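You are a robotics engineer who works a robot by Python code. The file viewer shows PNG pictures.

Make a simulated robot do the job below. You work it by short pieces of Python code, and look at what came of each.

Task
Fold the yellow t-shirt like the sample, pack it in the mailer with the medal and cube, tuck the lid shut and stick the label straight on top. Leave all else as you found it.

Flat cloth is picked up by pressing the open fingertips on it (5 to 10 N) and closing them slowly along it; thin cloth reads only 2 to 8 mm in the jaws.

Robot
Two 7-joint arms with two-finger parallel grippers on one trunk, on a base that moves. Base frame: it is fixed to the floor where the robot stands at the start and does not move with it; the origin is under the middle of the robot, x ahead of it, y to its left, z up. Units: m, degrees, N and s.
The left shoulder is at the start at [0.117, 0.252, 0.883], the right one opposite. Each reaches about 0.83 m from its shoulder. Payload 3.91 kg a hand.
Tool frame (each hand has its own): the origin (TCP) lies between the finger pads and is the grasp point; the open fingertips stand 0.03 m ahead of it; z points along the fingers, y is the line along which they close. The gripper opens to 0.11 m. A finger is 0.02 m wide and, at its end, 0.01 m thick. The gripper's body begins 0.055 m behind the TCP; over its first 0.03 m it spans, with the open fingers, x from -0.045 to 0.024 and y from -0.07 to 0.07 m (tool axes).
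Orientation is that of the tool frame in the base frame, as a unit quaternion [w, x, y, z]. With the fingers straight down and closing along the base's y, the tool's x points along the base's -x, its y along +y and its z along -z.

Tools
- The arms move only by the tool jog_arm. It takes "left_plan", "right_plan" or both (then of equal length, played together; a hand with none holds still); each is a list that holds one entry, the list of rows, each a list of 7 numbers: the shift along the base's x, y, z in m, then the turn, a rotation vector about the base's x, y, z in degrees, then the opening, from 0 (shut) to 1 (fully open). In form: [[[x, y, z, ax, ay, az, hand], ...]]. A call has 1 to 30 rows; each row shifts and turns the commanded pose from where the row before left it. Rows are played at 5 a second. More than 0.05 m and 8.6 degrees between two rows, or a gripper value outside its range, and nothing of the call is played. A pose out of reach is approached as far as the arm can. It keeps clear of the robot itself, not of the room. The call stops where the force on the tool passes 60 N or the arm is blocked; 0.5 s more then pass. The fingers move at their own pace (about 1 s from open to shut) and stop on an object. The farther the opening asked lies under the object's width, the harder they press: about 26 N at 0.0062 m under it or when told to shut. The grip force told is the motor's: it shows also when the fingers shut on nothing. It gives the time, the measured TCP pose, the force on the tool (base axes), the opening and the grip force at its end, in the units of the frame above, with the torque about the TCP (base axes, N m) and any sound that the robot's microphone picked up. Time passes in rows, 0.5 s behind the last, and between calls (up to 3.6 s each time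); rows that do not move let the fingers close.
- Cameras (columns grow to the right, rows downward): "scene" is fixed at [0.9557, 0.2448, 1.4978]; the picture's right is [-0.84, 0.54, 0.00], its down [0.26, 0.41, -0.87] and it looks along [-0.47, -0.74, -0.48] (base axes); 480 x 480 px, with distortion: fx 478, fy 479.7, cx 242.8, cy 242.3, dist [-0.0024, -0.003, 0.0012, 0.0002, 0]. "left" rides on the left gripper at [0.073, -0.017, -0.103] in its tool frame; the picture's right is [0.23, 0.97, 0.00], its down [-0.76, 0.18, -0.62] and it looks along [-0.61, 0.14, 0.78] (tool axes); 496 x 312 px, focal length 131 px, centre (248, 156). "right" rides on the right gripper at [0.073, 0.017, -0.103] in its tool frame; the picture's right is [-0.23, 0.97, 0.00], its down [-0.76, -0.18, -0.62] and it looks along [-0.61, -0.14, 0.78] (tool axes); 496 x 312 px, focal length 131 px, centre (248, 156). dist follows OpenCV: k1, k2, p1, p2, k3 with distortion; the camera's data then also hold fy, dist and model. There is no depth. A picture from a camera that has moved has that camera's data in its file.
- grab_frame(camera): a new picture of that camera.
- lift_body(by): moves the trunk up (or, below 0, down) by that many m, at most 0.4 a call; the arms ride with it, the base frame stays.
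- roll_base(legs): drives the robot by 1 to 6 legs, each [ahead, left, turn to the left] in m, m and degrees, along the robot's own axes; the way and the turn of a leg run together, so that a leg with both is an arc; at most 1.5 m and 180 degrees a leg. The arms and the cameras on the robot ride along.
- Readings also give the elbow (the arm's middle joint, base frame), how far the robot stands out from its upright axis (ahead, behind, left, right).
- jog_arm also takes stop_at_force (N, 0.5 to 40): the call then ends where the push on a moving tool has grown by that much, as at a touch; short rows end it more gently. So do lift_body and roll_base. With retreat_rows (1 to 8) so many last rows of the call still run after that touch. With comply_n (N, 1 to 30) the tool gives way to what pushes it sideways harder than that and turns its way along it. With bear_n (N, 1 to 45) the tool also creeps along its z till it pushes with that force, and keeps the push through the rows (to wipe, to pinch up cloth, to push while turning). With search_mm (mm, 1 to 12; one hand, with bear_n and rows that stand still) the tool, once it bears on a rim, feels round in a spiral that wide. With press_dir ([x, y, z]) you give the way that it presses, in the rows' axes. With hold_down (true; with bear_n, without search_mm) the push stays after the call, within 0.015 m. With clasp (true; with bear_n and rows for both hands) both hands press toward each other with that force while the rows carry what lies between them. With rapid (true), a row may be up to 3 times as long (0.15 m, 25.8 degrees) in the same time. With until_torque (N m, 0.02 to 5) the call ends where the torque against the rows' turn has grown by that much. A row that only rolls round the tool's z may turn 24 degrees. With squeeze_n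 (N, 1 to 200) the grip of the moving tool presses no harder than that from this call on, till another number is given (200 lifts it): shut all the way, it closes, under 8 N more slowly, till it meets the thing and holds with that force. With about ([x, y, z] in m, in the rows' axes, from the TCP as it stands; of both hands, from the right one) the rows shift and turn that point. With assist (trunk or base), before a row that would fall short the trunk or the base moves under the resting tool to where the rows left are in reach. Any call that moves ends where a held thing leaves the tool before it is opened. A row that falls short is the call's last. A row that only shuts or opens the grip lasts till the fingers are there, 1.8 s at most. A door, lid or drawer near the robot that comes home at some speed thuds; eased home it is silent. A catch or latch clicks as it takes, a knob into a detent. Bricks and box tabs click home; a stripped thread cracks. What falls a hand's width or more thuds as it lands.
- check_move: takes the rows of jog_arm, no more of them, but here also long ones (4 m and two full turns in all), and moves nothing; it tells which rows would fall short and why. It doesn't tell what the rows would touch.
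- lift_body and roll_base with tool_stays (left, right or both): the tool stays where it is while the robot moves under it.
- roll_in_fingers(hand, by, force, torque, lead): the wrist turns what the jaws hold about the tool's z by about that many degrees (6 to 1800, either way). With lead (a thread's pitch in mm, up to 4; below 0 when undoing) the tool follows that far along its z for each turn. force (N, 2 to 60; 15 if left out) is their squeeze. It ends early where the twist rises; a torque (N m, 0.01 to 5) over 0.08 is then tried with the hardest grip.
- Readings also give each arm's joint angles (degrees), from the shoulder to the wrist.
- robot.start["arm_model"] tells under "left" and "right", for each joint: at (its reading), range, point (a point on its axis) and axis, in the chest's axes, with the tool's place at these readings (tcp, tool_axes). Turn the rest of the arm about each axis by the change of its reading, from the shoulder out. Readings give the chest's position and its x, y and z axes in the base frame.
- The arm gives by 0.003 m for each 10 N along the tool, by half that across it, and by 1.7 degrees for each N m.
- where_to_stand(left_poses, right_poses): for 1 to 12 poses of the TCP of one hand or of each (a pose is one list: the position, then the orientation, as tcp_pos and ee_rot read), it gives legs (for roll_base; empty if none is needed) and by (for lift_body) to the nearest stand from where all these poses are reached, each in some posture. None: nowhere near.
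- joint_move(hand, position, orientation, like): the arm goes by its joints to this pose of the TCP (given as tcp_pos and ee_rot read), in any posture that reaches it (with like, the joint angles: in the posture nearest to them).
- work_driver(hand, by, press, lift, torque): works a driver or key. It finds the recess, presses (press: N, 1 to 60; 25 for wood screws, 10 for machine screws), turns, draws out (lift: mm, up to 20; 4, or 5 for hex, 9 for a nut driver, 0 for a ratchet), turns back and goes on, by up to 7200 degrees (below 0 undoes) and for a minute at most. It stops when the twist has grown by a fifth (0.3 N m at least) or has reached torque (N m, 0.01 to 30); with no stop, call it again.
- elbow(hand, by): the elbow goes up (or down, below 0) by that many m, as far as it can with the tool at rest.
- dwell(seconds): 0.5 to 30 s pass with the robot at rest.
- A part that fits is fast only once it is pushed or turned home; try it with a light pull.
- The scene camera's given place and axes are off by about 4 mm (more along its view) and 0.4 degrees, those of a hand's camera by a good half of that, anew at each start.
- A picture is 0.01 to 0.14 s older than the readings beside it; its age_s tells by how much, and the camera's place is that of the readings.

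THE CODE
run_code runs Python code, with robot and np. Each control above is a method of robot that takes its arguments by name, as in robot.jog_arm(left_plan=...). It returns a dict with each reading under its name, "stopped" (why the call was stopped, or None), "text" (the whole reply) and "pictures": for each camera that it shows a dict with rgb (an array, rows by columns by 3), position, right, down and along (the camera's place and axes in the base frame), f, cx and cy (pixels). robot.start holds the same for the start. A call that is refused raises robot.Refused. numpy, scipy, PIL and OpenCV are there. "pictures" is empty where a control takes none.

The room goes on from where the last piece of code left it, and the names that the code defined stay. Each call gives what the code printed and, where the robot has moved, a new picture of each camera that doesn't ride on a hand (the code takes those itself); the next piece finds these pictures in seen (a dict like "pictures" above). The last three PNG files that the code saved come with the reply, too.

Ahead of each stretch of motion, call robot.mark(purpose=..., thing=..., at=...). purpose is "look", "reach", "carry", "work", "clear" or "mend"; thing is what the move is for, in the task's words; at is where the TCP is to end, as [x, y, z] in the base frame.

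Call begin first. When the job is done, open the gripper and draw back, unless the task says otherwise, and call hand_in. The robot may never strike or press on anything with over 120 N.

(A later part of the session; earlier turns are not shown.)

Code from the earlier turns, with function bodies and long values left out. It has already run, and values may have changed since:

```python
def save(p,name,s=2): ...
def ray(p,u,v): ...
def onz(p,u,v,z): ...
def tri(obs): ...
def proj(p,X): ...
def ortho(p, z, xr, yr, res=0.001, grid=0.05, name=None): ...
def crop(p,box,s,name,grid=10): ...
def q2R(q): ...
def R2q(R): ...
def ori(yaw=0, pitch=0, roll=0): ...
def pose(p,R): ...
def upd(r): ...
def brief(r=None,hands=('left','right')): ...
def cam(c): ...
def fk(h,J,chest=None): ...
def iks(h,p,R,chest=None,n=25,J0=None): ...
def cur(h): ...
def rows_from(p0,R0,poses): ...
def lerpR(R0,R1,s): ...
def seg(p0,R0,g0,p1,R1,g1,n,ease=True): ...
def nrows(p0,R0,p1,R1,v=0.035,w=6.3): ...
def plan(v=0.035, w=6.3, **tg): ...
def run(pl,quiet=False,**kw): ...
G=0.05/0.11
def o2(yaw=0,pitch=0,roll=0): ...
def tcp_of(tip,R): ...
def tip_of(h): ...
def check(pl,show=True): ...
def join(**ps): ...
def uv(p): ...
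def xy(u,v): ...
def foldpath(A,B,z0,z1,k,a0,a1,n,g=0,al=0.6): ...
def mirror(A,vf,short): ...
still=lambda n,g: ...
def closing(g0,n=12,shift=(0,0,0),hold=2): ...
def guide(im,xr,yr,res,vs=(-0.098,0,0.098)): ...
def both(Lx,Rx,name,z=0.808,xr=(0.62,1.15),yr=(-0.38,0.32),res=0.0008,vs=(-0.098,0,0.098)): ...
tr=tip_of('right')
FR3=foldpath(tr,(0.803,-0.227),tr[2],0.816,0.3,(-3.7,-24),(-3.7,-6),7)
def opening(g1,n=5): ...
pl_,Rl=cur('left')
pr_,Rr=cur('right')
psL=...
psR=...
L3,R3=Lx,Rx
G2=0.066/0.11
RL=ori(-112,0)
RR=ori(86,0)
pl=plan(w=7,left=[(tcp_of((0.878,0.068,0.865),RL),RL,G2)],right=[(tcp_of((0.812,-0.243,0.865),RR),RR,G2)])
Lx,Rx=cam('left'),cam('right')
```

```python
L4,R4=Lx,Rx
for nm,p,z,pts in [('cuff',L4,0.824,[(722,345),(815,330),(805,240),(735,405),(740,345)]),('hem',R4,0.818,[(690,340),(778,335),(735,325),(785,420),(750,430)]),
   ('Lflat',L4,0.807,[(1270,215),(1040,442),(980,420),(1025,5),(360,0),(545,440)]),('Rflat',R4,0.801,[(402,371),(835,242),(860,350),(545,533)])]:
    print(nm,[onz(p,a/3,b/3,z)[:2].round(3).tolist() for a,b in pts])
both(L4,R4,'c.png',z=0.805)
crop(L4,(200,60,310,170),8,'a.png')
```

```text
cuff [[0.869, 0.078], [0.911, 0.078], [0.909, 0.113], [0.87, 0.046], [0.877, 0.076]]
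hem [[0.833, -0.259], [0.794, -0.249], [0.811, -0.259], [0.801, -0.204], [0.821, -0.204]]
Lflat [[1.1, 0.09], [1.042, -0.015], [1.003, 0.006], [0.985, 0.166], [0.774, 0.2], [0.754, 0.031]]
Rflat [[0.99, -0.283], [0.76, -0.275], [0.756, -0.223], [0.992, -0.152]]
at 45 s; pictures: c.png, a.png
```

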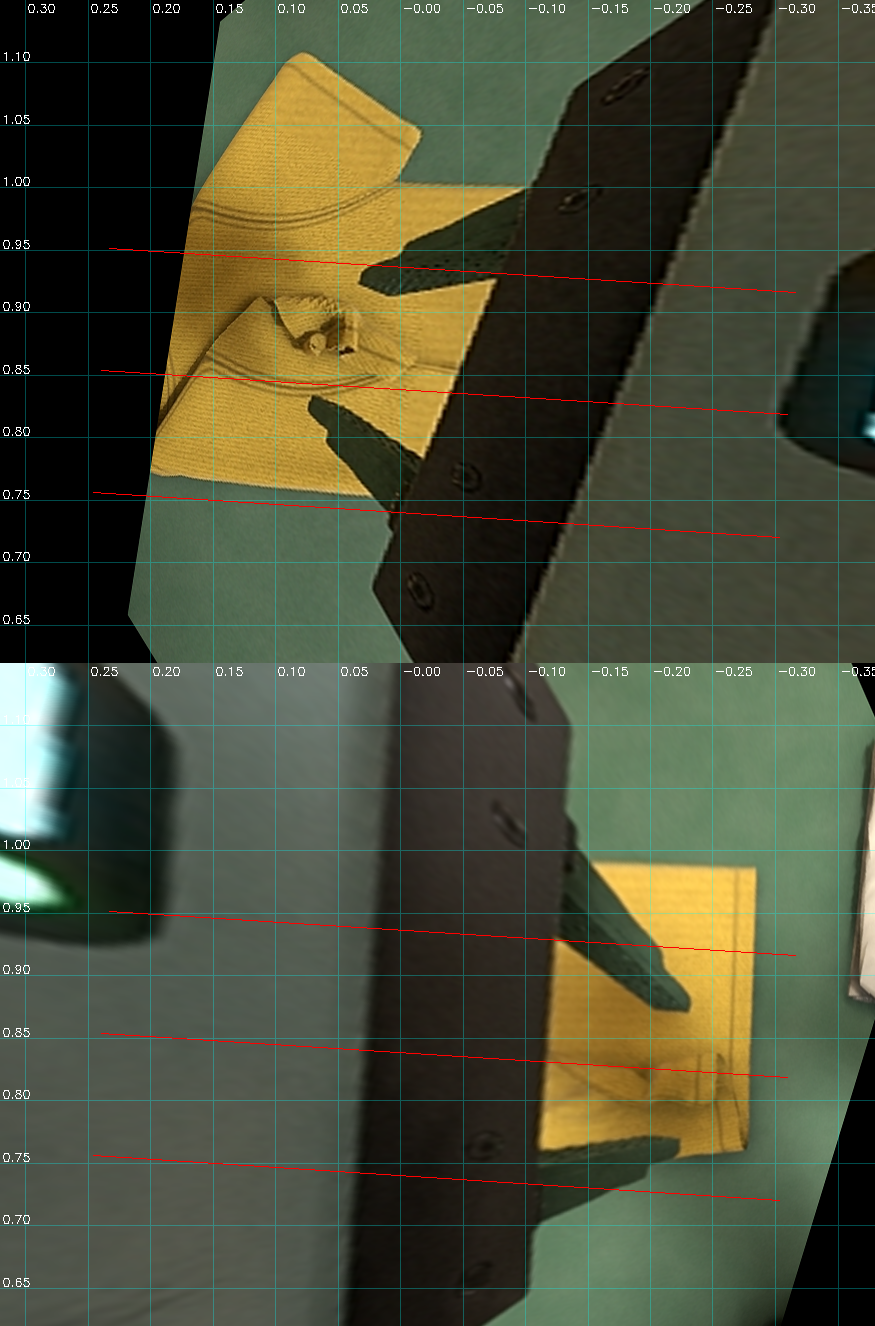

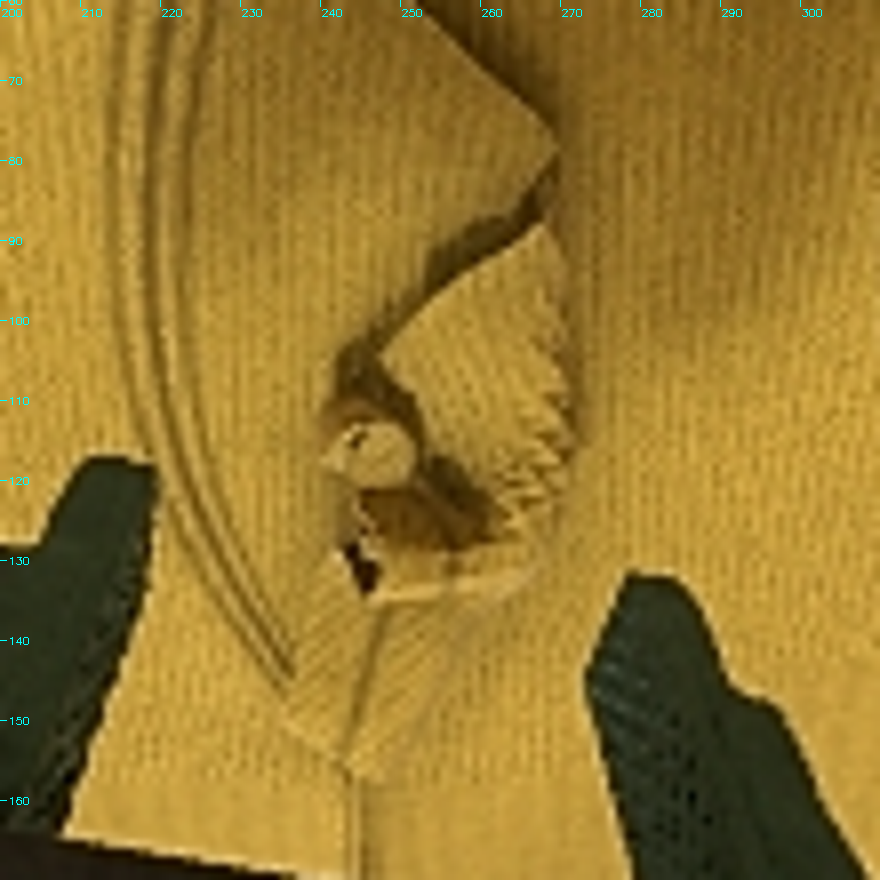

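```python
RL=ori(-102,8);RR=ori(86,8)
gl,gr=0.066/0.11,0.064/0.11
pl=plan(v=0.02,left=[(tcp_of((0.892,0.076,0.8175),RL),RL,gl)],right=[(tcp_of((0.816,-0.241,0.8115),RR),RR,gr)])
assert check(pl)
robot.mark(purpose='mend',thing='yellow t-shirt',at=[0.935,0.07,0.842])
run(pl)
print(tip_of('left'),tip_of('right'))
save(cam('left'),'a.png',2);save(cam('right'),'b.png',2)
```

```text
check 3 rows: every row is in reach
t 45.6 stopped: None
left [0.8881 0.0754 0.8469] z [ 0.14 -0.   -0.99] y [ 0.97 -0.21  0.13] F [0.5, 1.6, 1.5] w 0.0648 gf 0.1 J [117.2, 11.8, -92.2, 62.3, 82.0, -80.6, -50.8] el [0.644, 0.293, 1.0597]
right [ 0.8115 -0.2407  0.8415] z [ 0.14  0.   -0.99] y [-0.99  0.07 -0.14] F [-0.6, 0.0, -0.2] w 0.0639 gf 0.1 J [-50.5, 137.2, 68.8, 96.1, 88.2, -69.2, -32.2] el [0.5778, -0.4551, 1.1112]
  > left joints allow a turn about the tool's z of: [120.0, -220.0]
  > right joints allow a turn about the tool's z of: [200.0, -140.0]
  > stops so far: 1
[0.8922 0.0754 0.8172] [ 0.8157 -0.2407  0.8118]
at 46 s; pictures: scene, a.png, b.png
```

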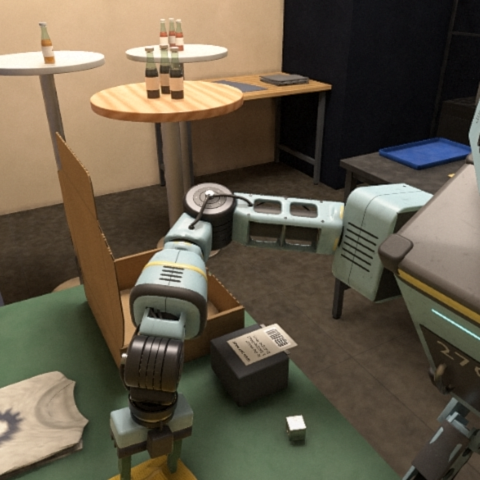

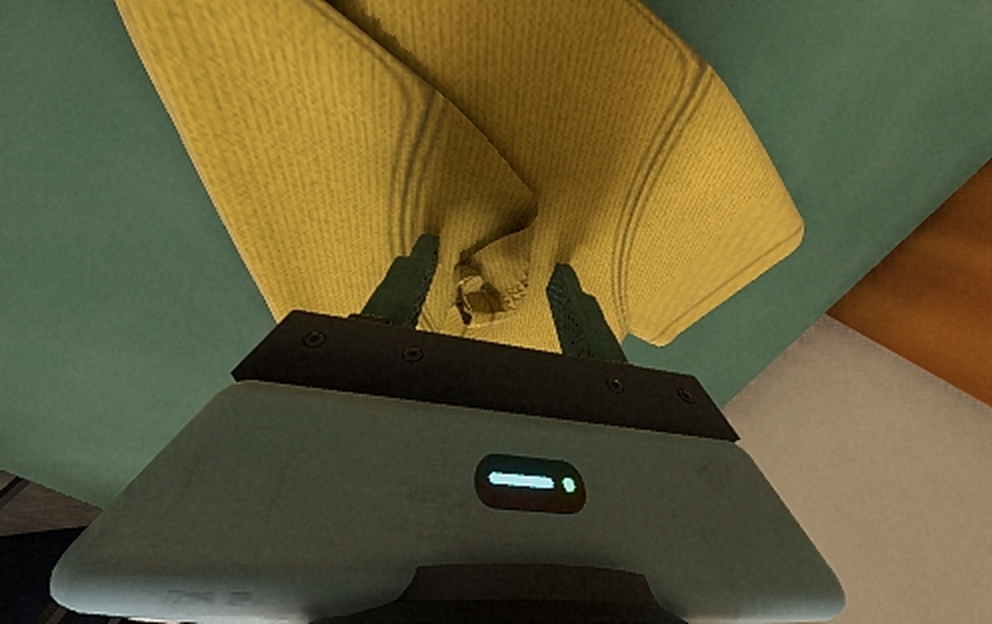

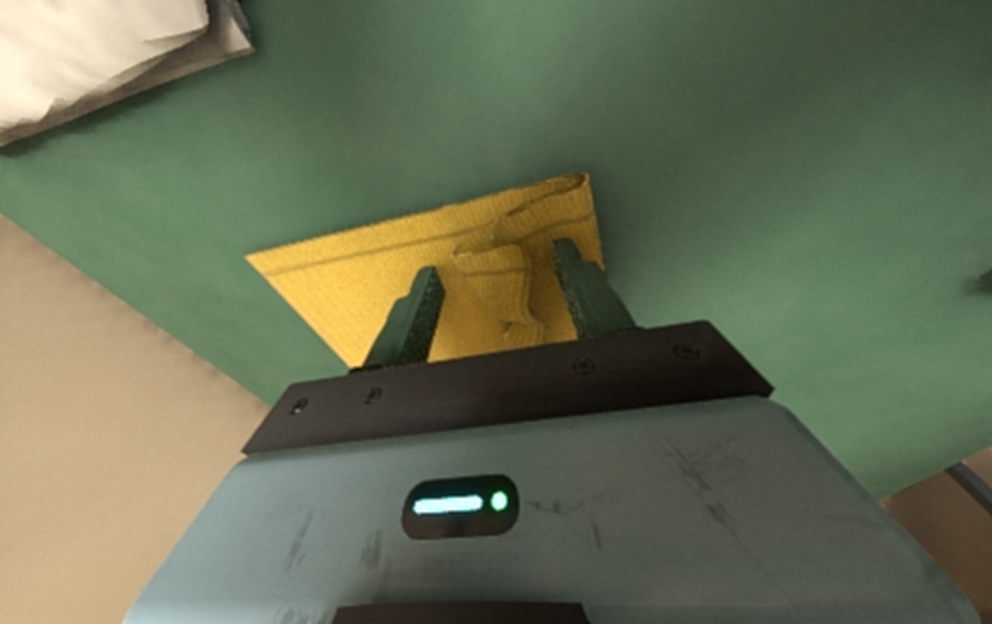

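```python
pl={'left':closing(gl,shift=(0.038,-0.008,-0.002)),'right':closing(gr,shift=(0.040,-0.002,-0.003))}
assert check(pl)
run(pl)
print(tip_of('left'),tip_of('right'))
Lx,Rx=cam('left'),cam('right')
save(Lx,'a.png',2);save(Rx,'b.png',2)
```

```text
check 14 rows: every row is in reach
t 48.8 stopped: None
left [0.9264 0.0678 0.8447] z [ 0.14 -0.   -0.99] y [ 0.97 -0.21  0.13] F [-0.6, 1.9, 0.3] w 0.0037 gf 26.2 J [116.3, 2.8, -90.7, 42.8, 82.5, -79.9, -61.7] el [0.6459, 0.2408, 1.056]
right [ 0.8514 -0.2428  0.8393] z [ 0.14  0.   -0.99] y [-0.99  0.07 -0.14] F [-0.3, 0.1, -0.4] w 0.0028 gf 25.7 J [-51.9, 142.1, 69.2, 84.9, 91.3, -68.8, -38.6] el [0.595, -0.432, 1.1072]
  > left joints allow a turn about the tool's z of: [110.0, -230.0]
  > right joints allow a turn about the tool's z of: [210.0, -130.0]
  > stops so far: 1
[0.9305 0.0677 0.815 ] [ 0.8556 -0.2428  0.8096]
at 49 s; pictures: scene, a.png, b.png
```

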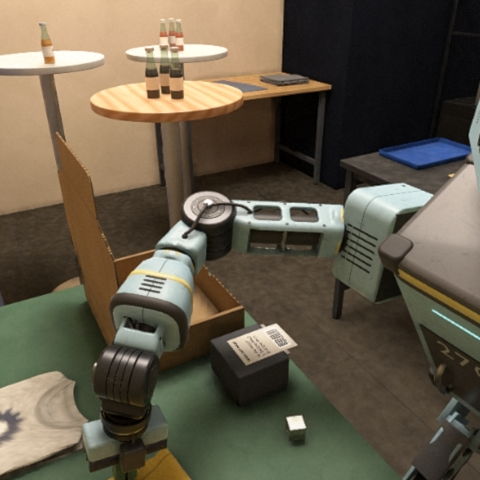

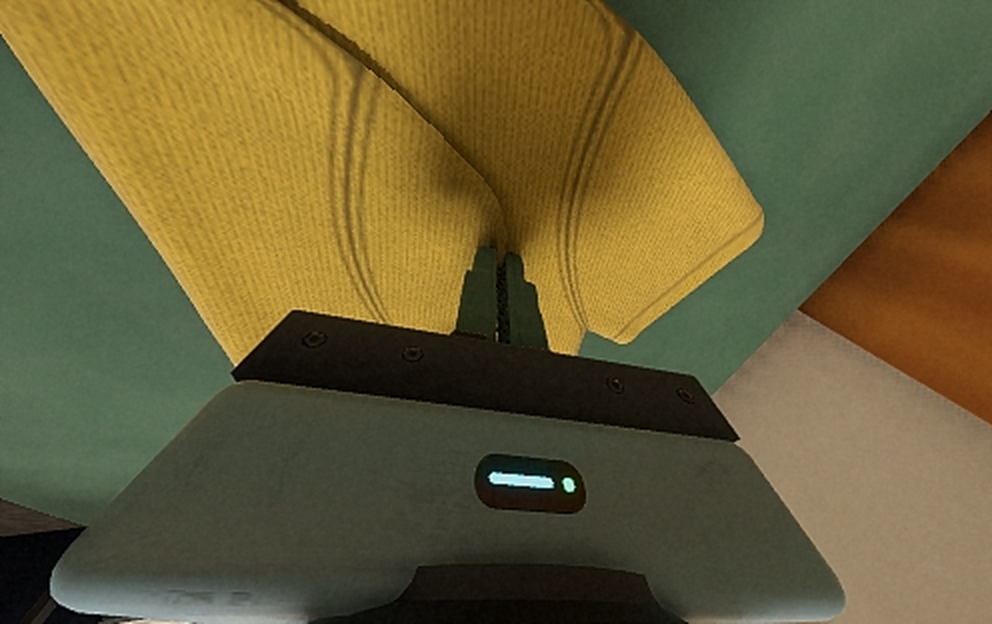

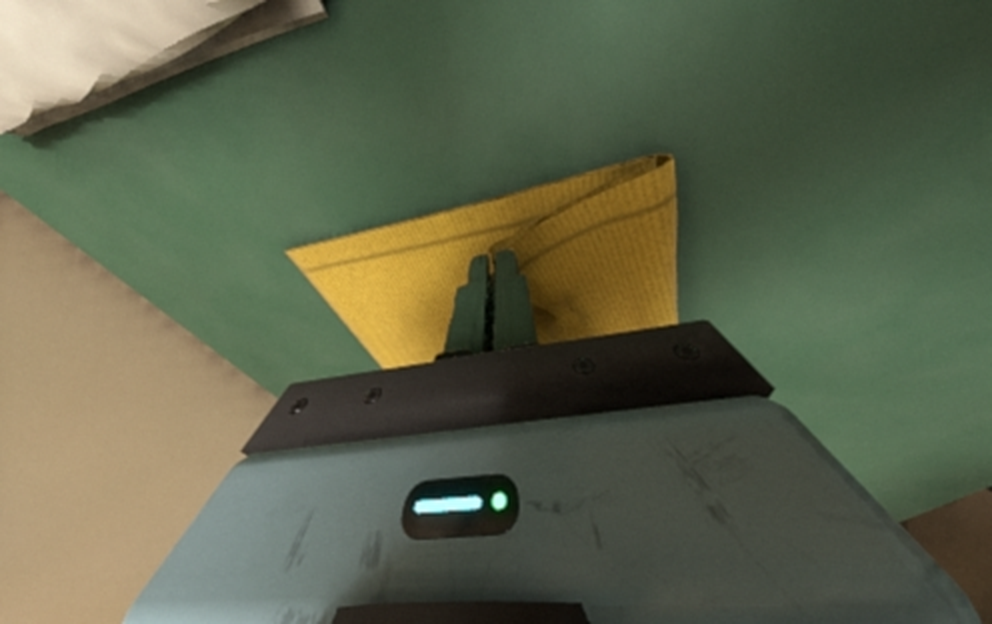

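```python
from scipy.interpolate import CubicSpline
def spath(W,n,g=0,of=ori,ease=0.4):
    # W: rows of [x,y,z,yaw,pitch(,roll)] for the fingertip point, evenly spaced in time
    W=np.array(W,float);cs=CubicSpline(np.linspace(0,1,len(W)),W,bc_type='natural');out=[]
    for i in range(1,n+1):
        s=i/n;s=(1-ease)*s+ease*(0.5-0.5*np.cos(np.pi*s));w=cs(s);R=of(*w[3:])
        out.append((tcp_of(w[:3],R),R,g(i/n) if callable(g) else g))
    return out
tl,tr=tip_of('left'),tip_of('right')
FL=spath([[*tl,-102,8],[0.865,0.073,0.807+0.105,-98,0],[0.765,0.08,0.807+0.148,-92,3],[0.68,0.087,0.807+0.115,-85,12],[0.615,0.092,0.807+0.06,-80,20]],20)
FR=spath([[*tr,86,8],[0.822,-0.241,0.80+0.055,86,0],[0.765,-0.24,0.80+0.078,86,2],[0.715,-0.239,0.80+0.062,86,8],[0.675,-0.238,0.80+0.032,86,14]],20)
pl=join(left=FL,right=FR);assert check(pl)
robot.mark(purpose='mend',thing='yellow t-shirt',at=[float(a) for a in FL[-1][0]])
run(pl)
Lx,Rx=cam('left'),cam('right')
save(Lx,'a.png',2);save(Rx,'b.png',2);both(Lx,Rx,'c.png',z=0.804,xr=(0.56,1.15),vs=())
```

```text
check 20 rows: every row is in reach
t 53.7 stopped: None
left [0.6048 0.0921 0.896 ] z [ 0.34 -0.   -0.94] y [0.93 0.17 0.33] F [0.1, 1.2, 0.2] w 0.0034 gf 25.5 J [121.8, 29.3, -93.0, 139.5, 70.0, -94.4, 29.5] el [0.617, 0.3911, 1.088]
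right [ 0.667  -0.2388  0.8609] z [ 0.24 -0.   -0.97] y [-0.97  0.07 -0.24] F [0.1, 0.0, -0.3] w 0.0028 gf 25.8 J [-44.5, 122.1, 65.1, 133.6, 72.8, -72.4, -7.4] el [0.5129, -0.5181, 1.122]
  > left joints allow a turn about the tool's z of: [210.0, -150.0]
  > right joints allow a turn about the tool's z of: [180.0, -170.0]
  > stops so far: 1
at 54 s; pictures: scene, a.png, b.png, c.png
```

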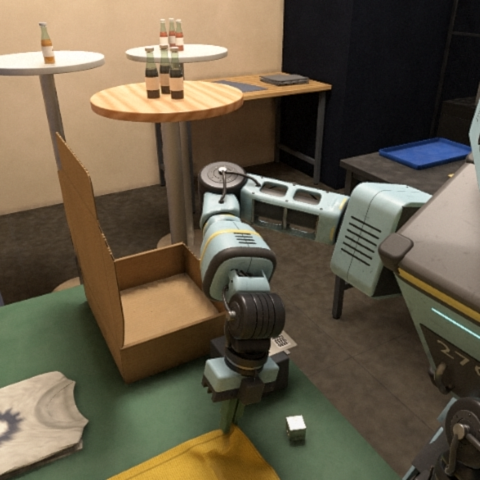

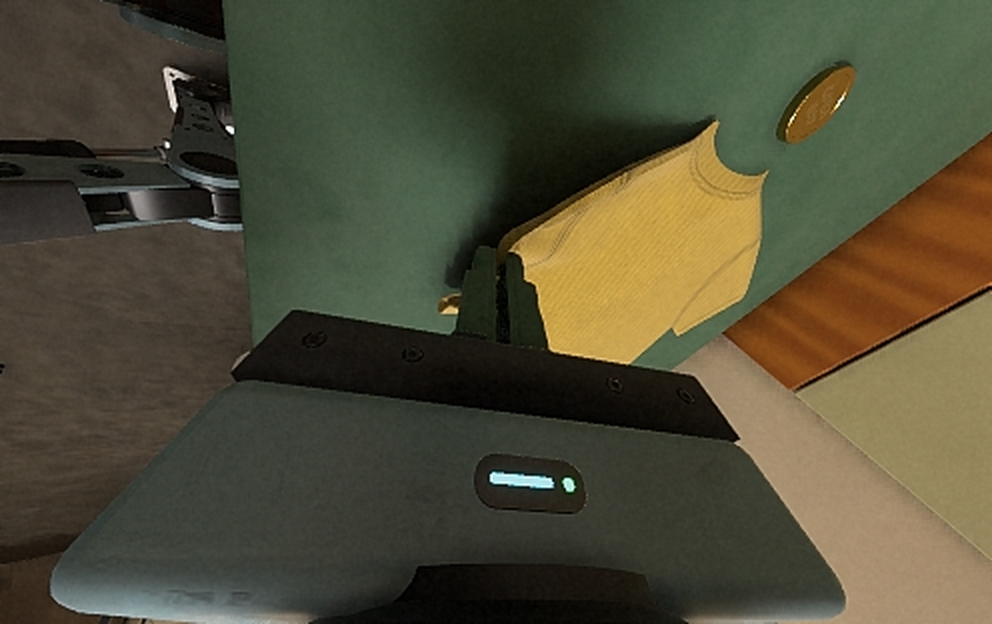

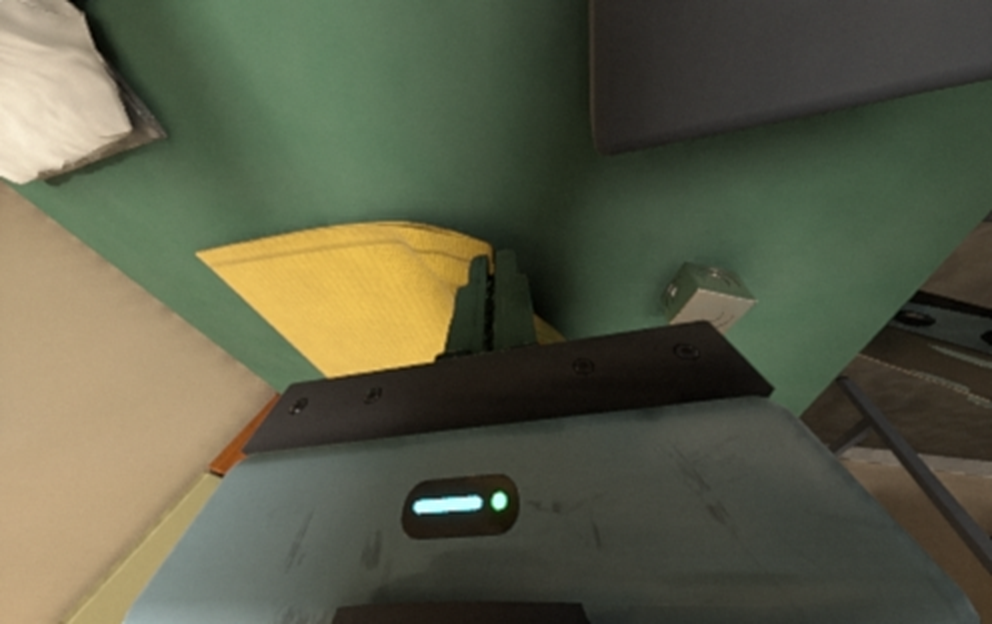

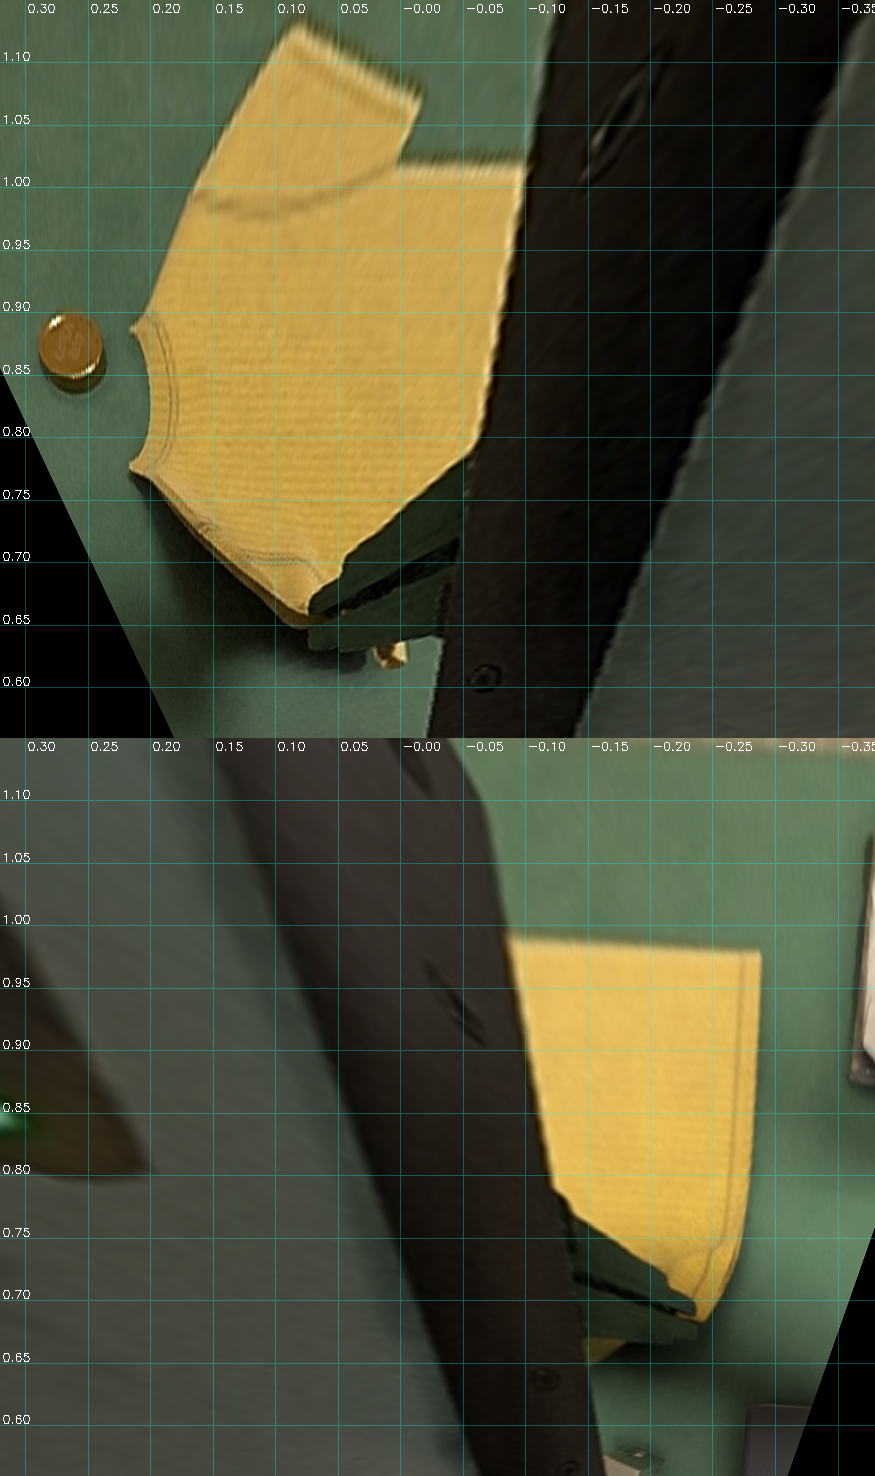

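```python
tl,tr=tip_of('left'),tip_of('right')
FL=spath([[*tl,-80,20],[0.622,0.116,0.807+0.045,-80,18],[0.668,0.117,0.807+0.08,-85,10],[0.728,0.114,0.807+0.112,-92,0]],13)
FR=spath([[*tr,86,14],[0.675,-0.252,0.80+0.022,87,12],[0.69,-0.253,0.80+0.03,87,6],[0.712,-0.254,0.80+0.04,87,-2]],13)
pl=join(left=FL,right=FR);assert check(pl)
robot.mark(purpose='work',thing='yellow t-shirt',at=[0.86,0.11,0.85])
run(pl)
Lx,Rx=cam('left'),cam('right')
save(Lx,'a.png',2);save(Rx,'b.png',2);both(Lx,Rx,'c.png',z=0.804,xr=(0.56,1.15),vs=())
```

```text
check 13 rows: every row is in reach
t 56.9 stopped: None
left [0.7284 0.1143 0.9481] z [ 0.  0. -1.] y [ 1.   -0.03  0.  ] F [-0.1, 1.8, 0.1] w 0.0034 gf 25.6 J [126.1, 30.8, -87.4, 104.1, 95.6, -94.0, -18.6] el [0.6119, 0.3991, 1.113]
right [ 0.7139 -0.2537  0.8695] z [-0.04 -0.   -1.  ] y [-1.    0.05  0.04] F [-0.1, -0.1, -0.5] w 0.0025 gf 26.4 J [-44.8, 128.4, 67.5, 112.4, 95.8, -77.6, -28.6] el [0.54, -0.4941, 1.13]
  > left joints allow a turn about the tool's z of: [150.0, -190.0]
  > right joints allow a turn about the tool's z of: [200.0, -140.0]
  > stops so far: 1
at 58 s; pictures: scene, a.png, b.png, c.png
```

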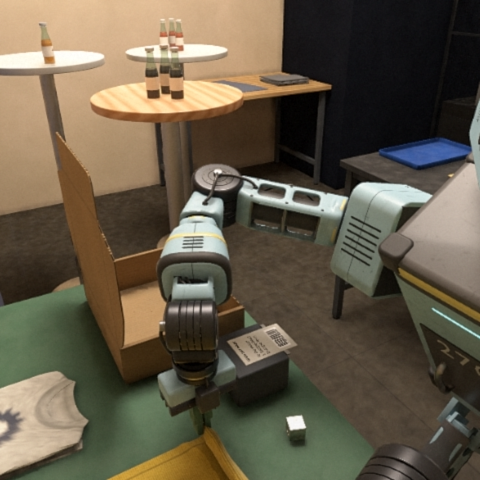

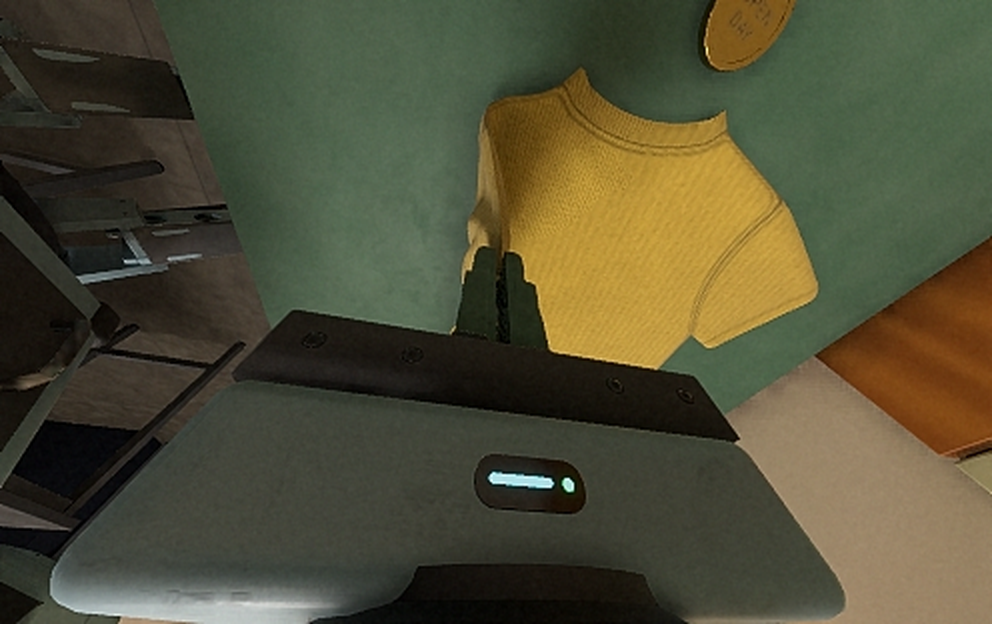

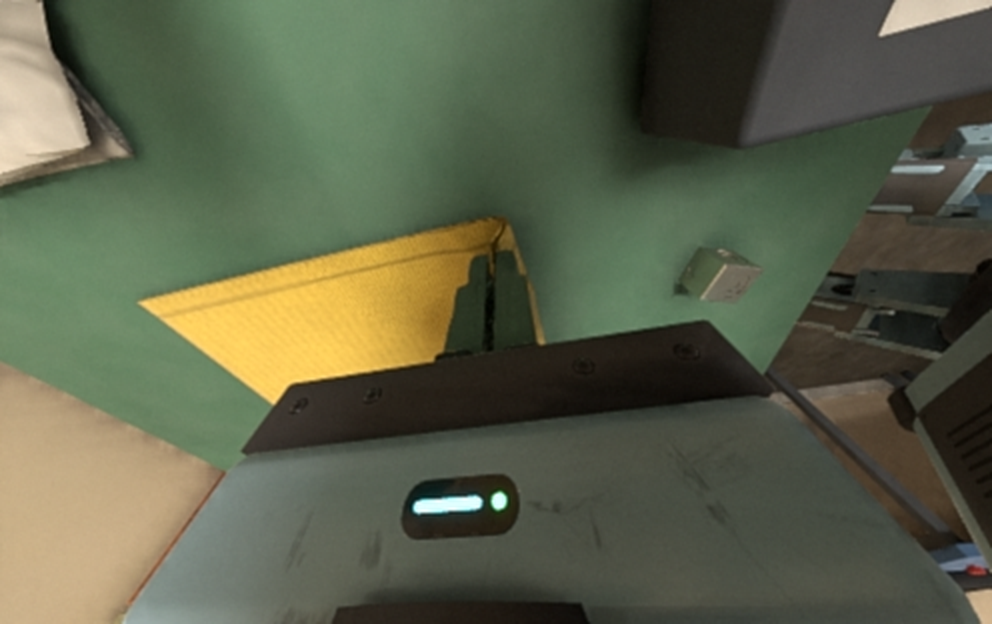

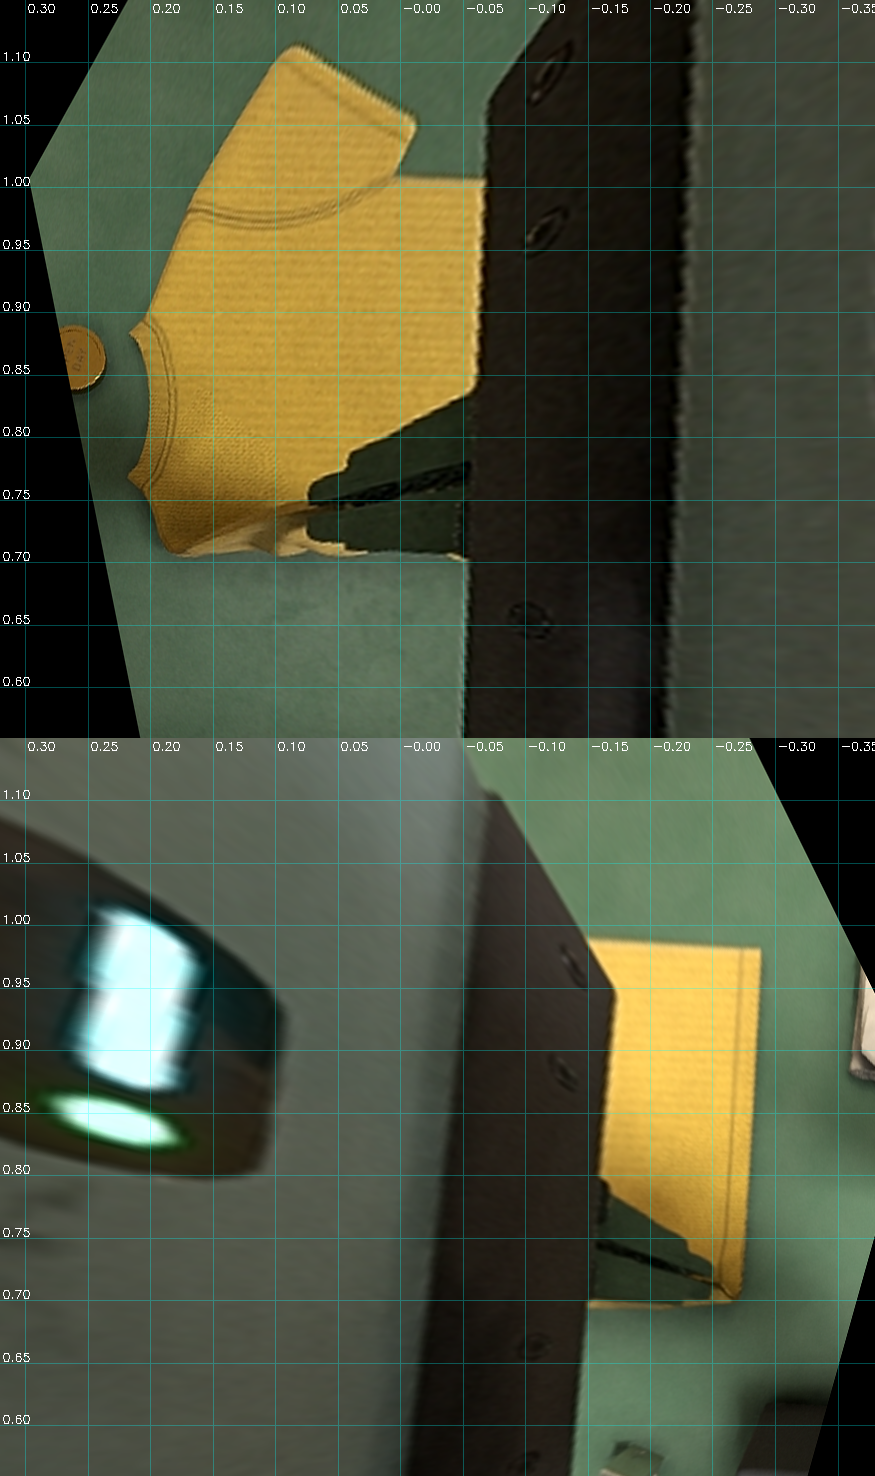

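```python
tl,tr=tip_of('left'),tip_of('right')
FL=spath([[*tl,-92,0],[0.795,0.112,0.807+0.078,-98,-8],[0.853,0.110,0.807+0.022,-104,-14]],11)
FR=spath([[*tr,87,-2],[0.735,-0.256,0.80+0.032,87,-14],[0.753,-0.257,0.80+0.019,87,-22]],11)
pl=join(left=FL,right=FR);assert check(pl)
run(pl)
Lx,Rx=cam('left'),cam('right')
save(Lx,'a.png',2);save(Rx,'b.png',2);both(Lx,Rx,'c.png',z=0.807,xr=(0.62,1.15),vs=())
```

```text
check 11 rows: every row is in reach
t 60.2 stopped: None
left [0.8602 0.1093 0.8581] z [-0.24 -0.   -0.97] y [ 0.94 -0.24 -0.23] F [-0.5, 1.9, 0.9] w 0.0034 gf 26.5 J [116.4, 8.7, -88.9, 47.0, 95.0, -98.0, -65.3] el [0.6449, 0.2749, 1.0589]
right [ 0.7636 -0.2571  0.8472] z [-0.38  0.   -0.93] y [-0.93  0.05  0.37] F [-0.2, -0.1, -0.4] w 0.0025 gf 25.6 J [-51.9, 142.2, 67.5, 81.7, 113.2, -89.8, -47.6] el [0.5949, -0.4319, 1.108]
  > left joints allow a turn about the tool's z of: [100.0, -240.0]
  > right joints allow a turn about the tool's z of: [220.0, -120.0]
  > stops so far: 1
at 61 s; pictures: scene, a.png, b.png, c.png
```

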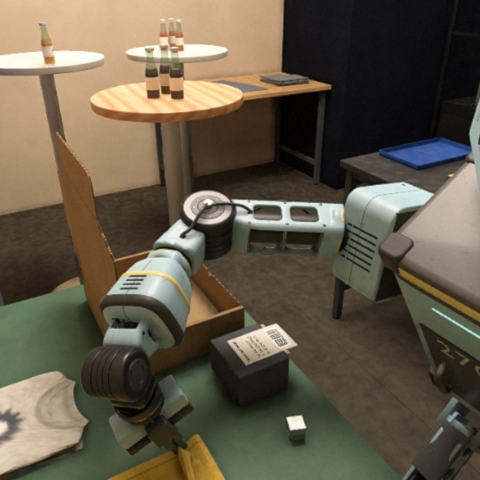

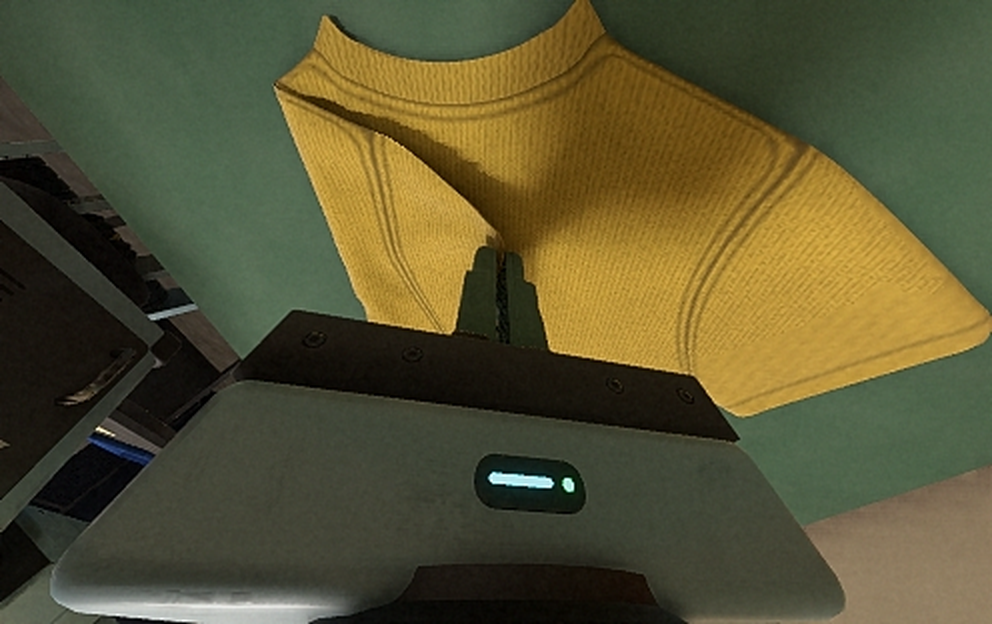

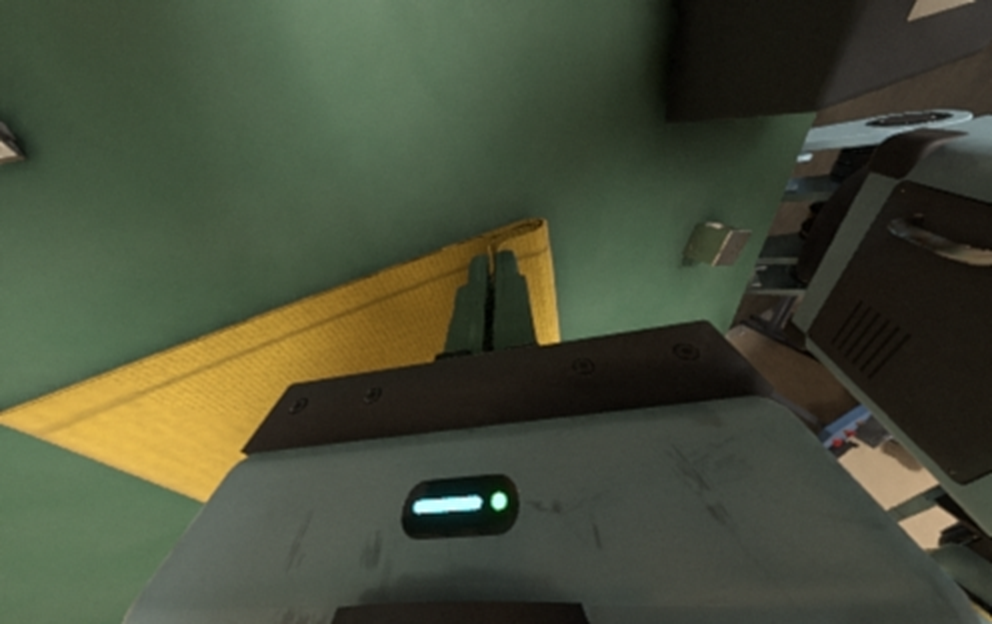

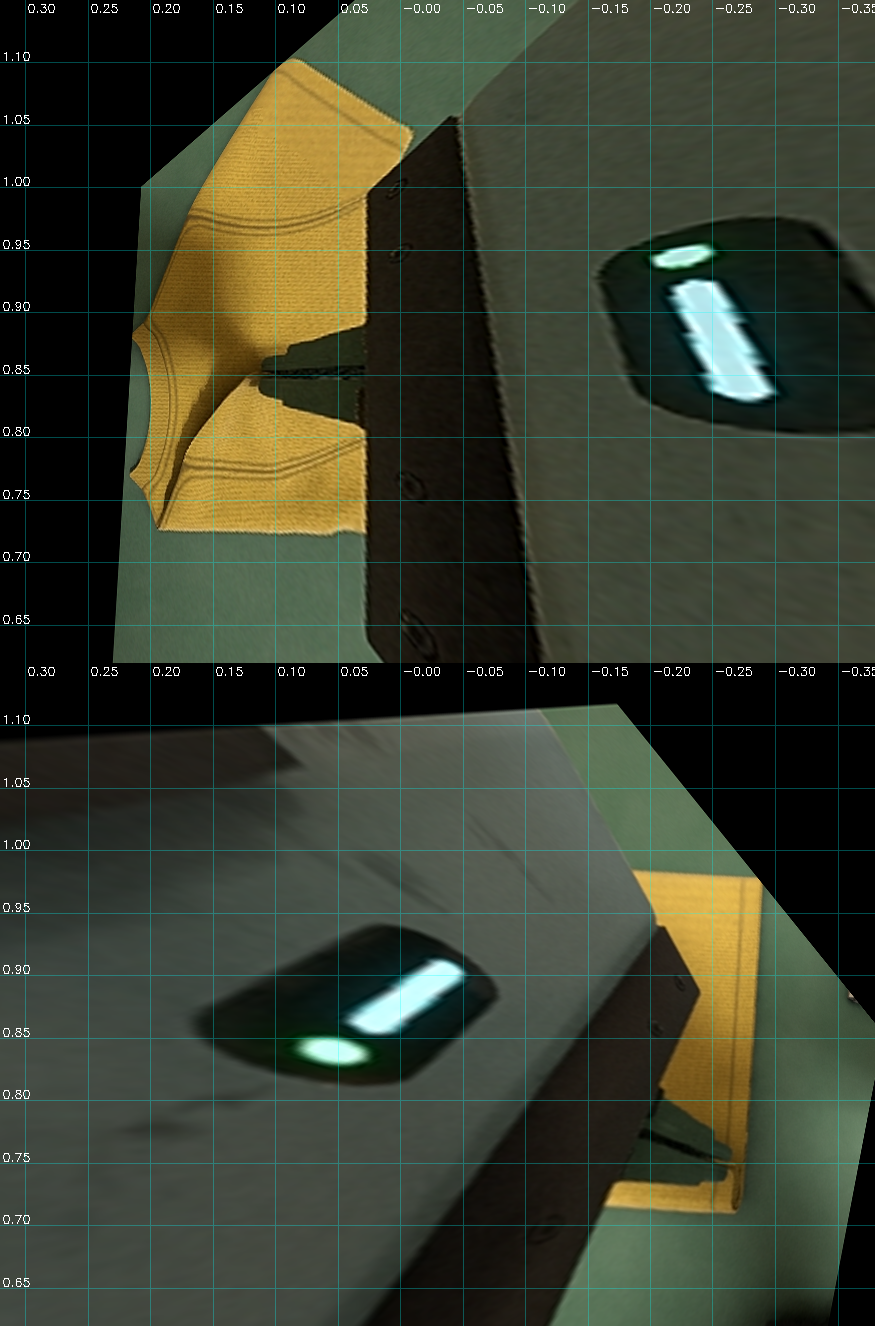

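```python
tl,tr=tip_of('left'),tip_of('right')
g3=0.03/0.11
gf=lambda s:min(1,s/0.45)*g3
FL=spath([[*tl,-104,-14],[0.866,0.108,0.822,-104,-2],[0.893,0.105,0.818,-104,6],[0.925,0.102,0.819,-104,9]],11,g=gf,ease=0)
FR=spath([[*tr,87,-22],[0.766,-0.256,0.815,87,-6],[0.790,-0.255,0.811,87,5],[0.818,-0.254,0.812,87,8]],11,g=gf,ease=0)
FL+=seg(*FL[-1],tcp_of((0.925,0.10,0.86),ori(-104,12)),ori(-104,12),g3,2,False);FR+=seg(*FR[-1],tcp_of((0.82,-0.25,0.855),ori(87,10)),ori(87,10),g3,2,False)
FL+=seg(*FL[-1],(0.90,0.08,0.97),ori(-95,18),g3,5);FR+=seg(*FR[-1],(0.72,-0.19,1.0),ori(87,15),g3,5)
pl=join(left=FL,right=FR);assert check(pl)
robot.mark(purpose='clear',thing='yellow t-shirt',at=[0.90,0.08,0.97])
run(pl)
Lx,Rx=cam('left'),cam('right')
save(Lx,'a.png',2);save(Rx,'b.png',2);both(Lx,Rx,'c.png',z=0.806,xr=(0.62,1.15),vs=())
```

```text
check 18 rows: every row is in reach
t 64.6 stopped: None
left [0.8995 0.0806 0.9706] z [ 0.3   0.   -0.95] y [ 0.95 -0.09  0.3 ] F [0.2, 1.9, 0.3] w 0.0304 gf 0.0 J [128.5, 15.1, -90.4, 69.5, 81.9, -83.7, -40.6] el [0.639, 0.312, 1.1271]
right [ 0.7201 -0.1904  0.9997] z [ 0.26 -0.   -0.97] y [-0.96  0.06 -0.26] F [-0.3, -0.1, -0.4] w 0.0298 gf 0.1 J [-30.9, 133.8, 75.2, 119.6, 95.4, -81.1, -14.8] el [0.5411, -0.4702, 1.1951]
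  > left joints allow a turn about the tool's z of: [130.0, -210.0]
  > right joints allow a turn about the tool's z of: [190.0, -150.0]
  > stops so far: 1
at 65 s; pictures: scene, a.png, b.png, c.png
```

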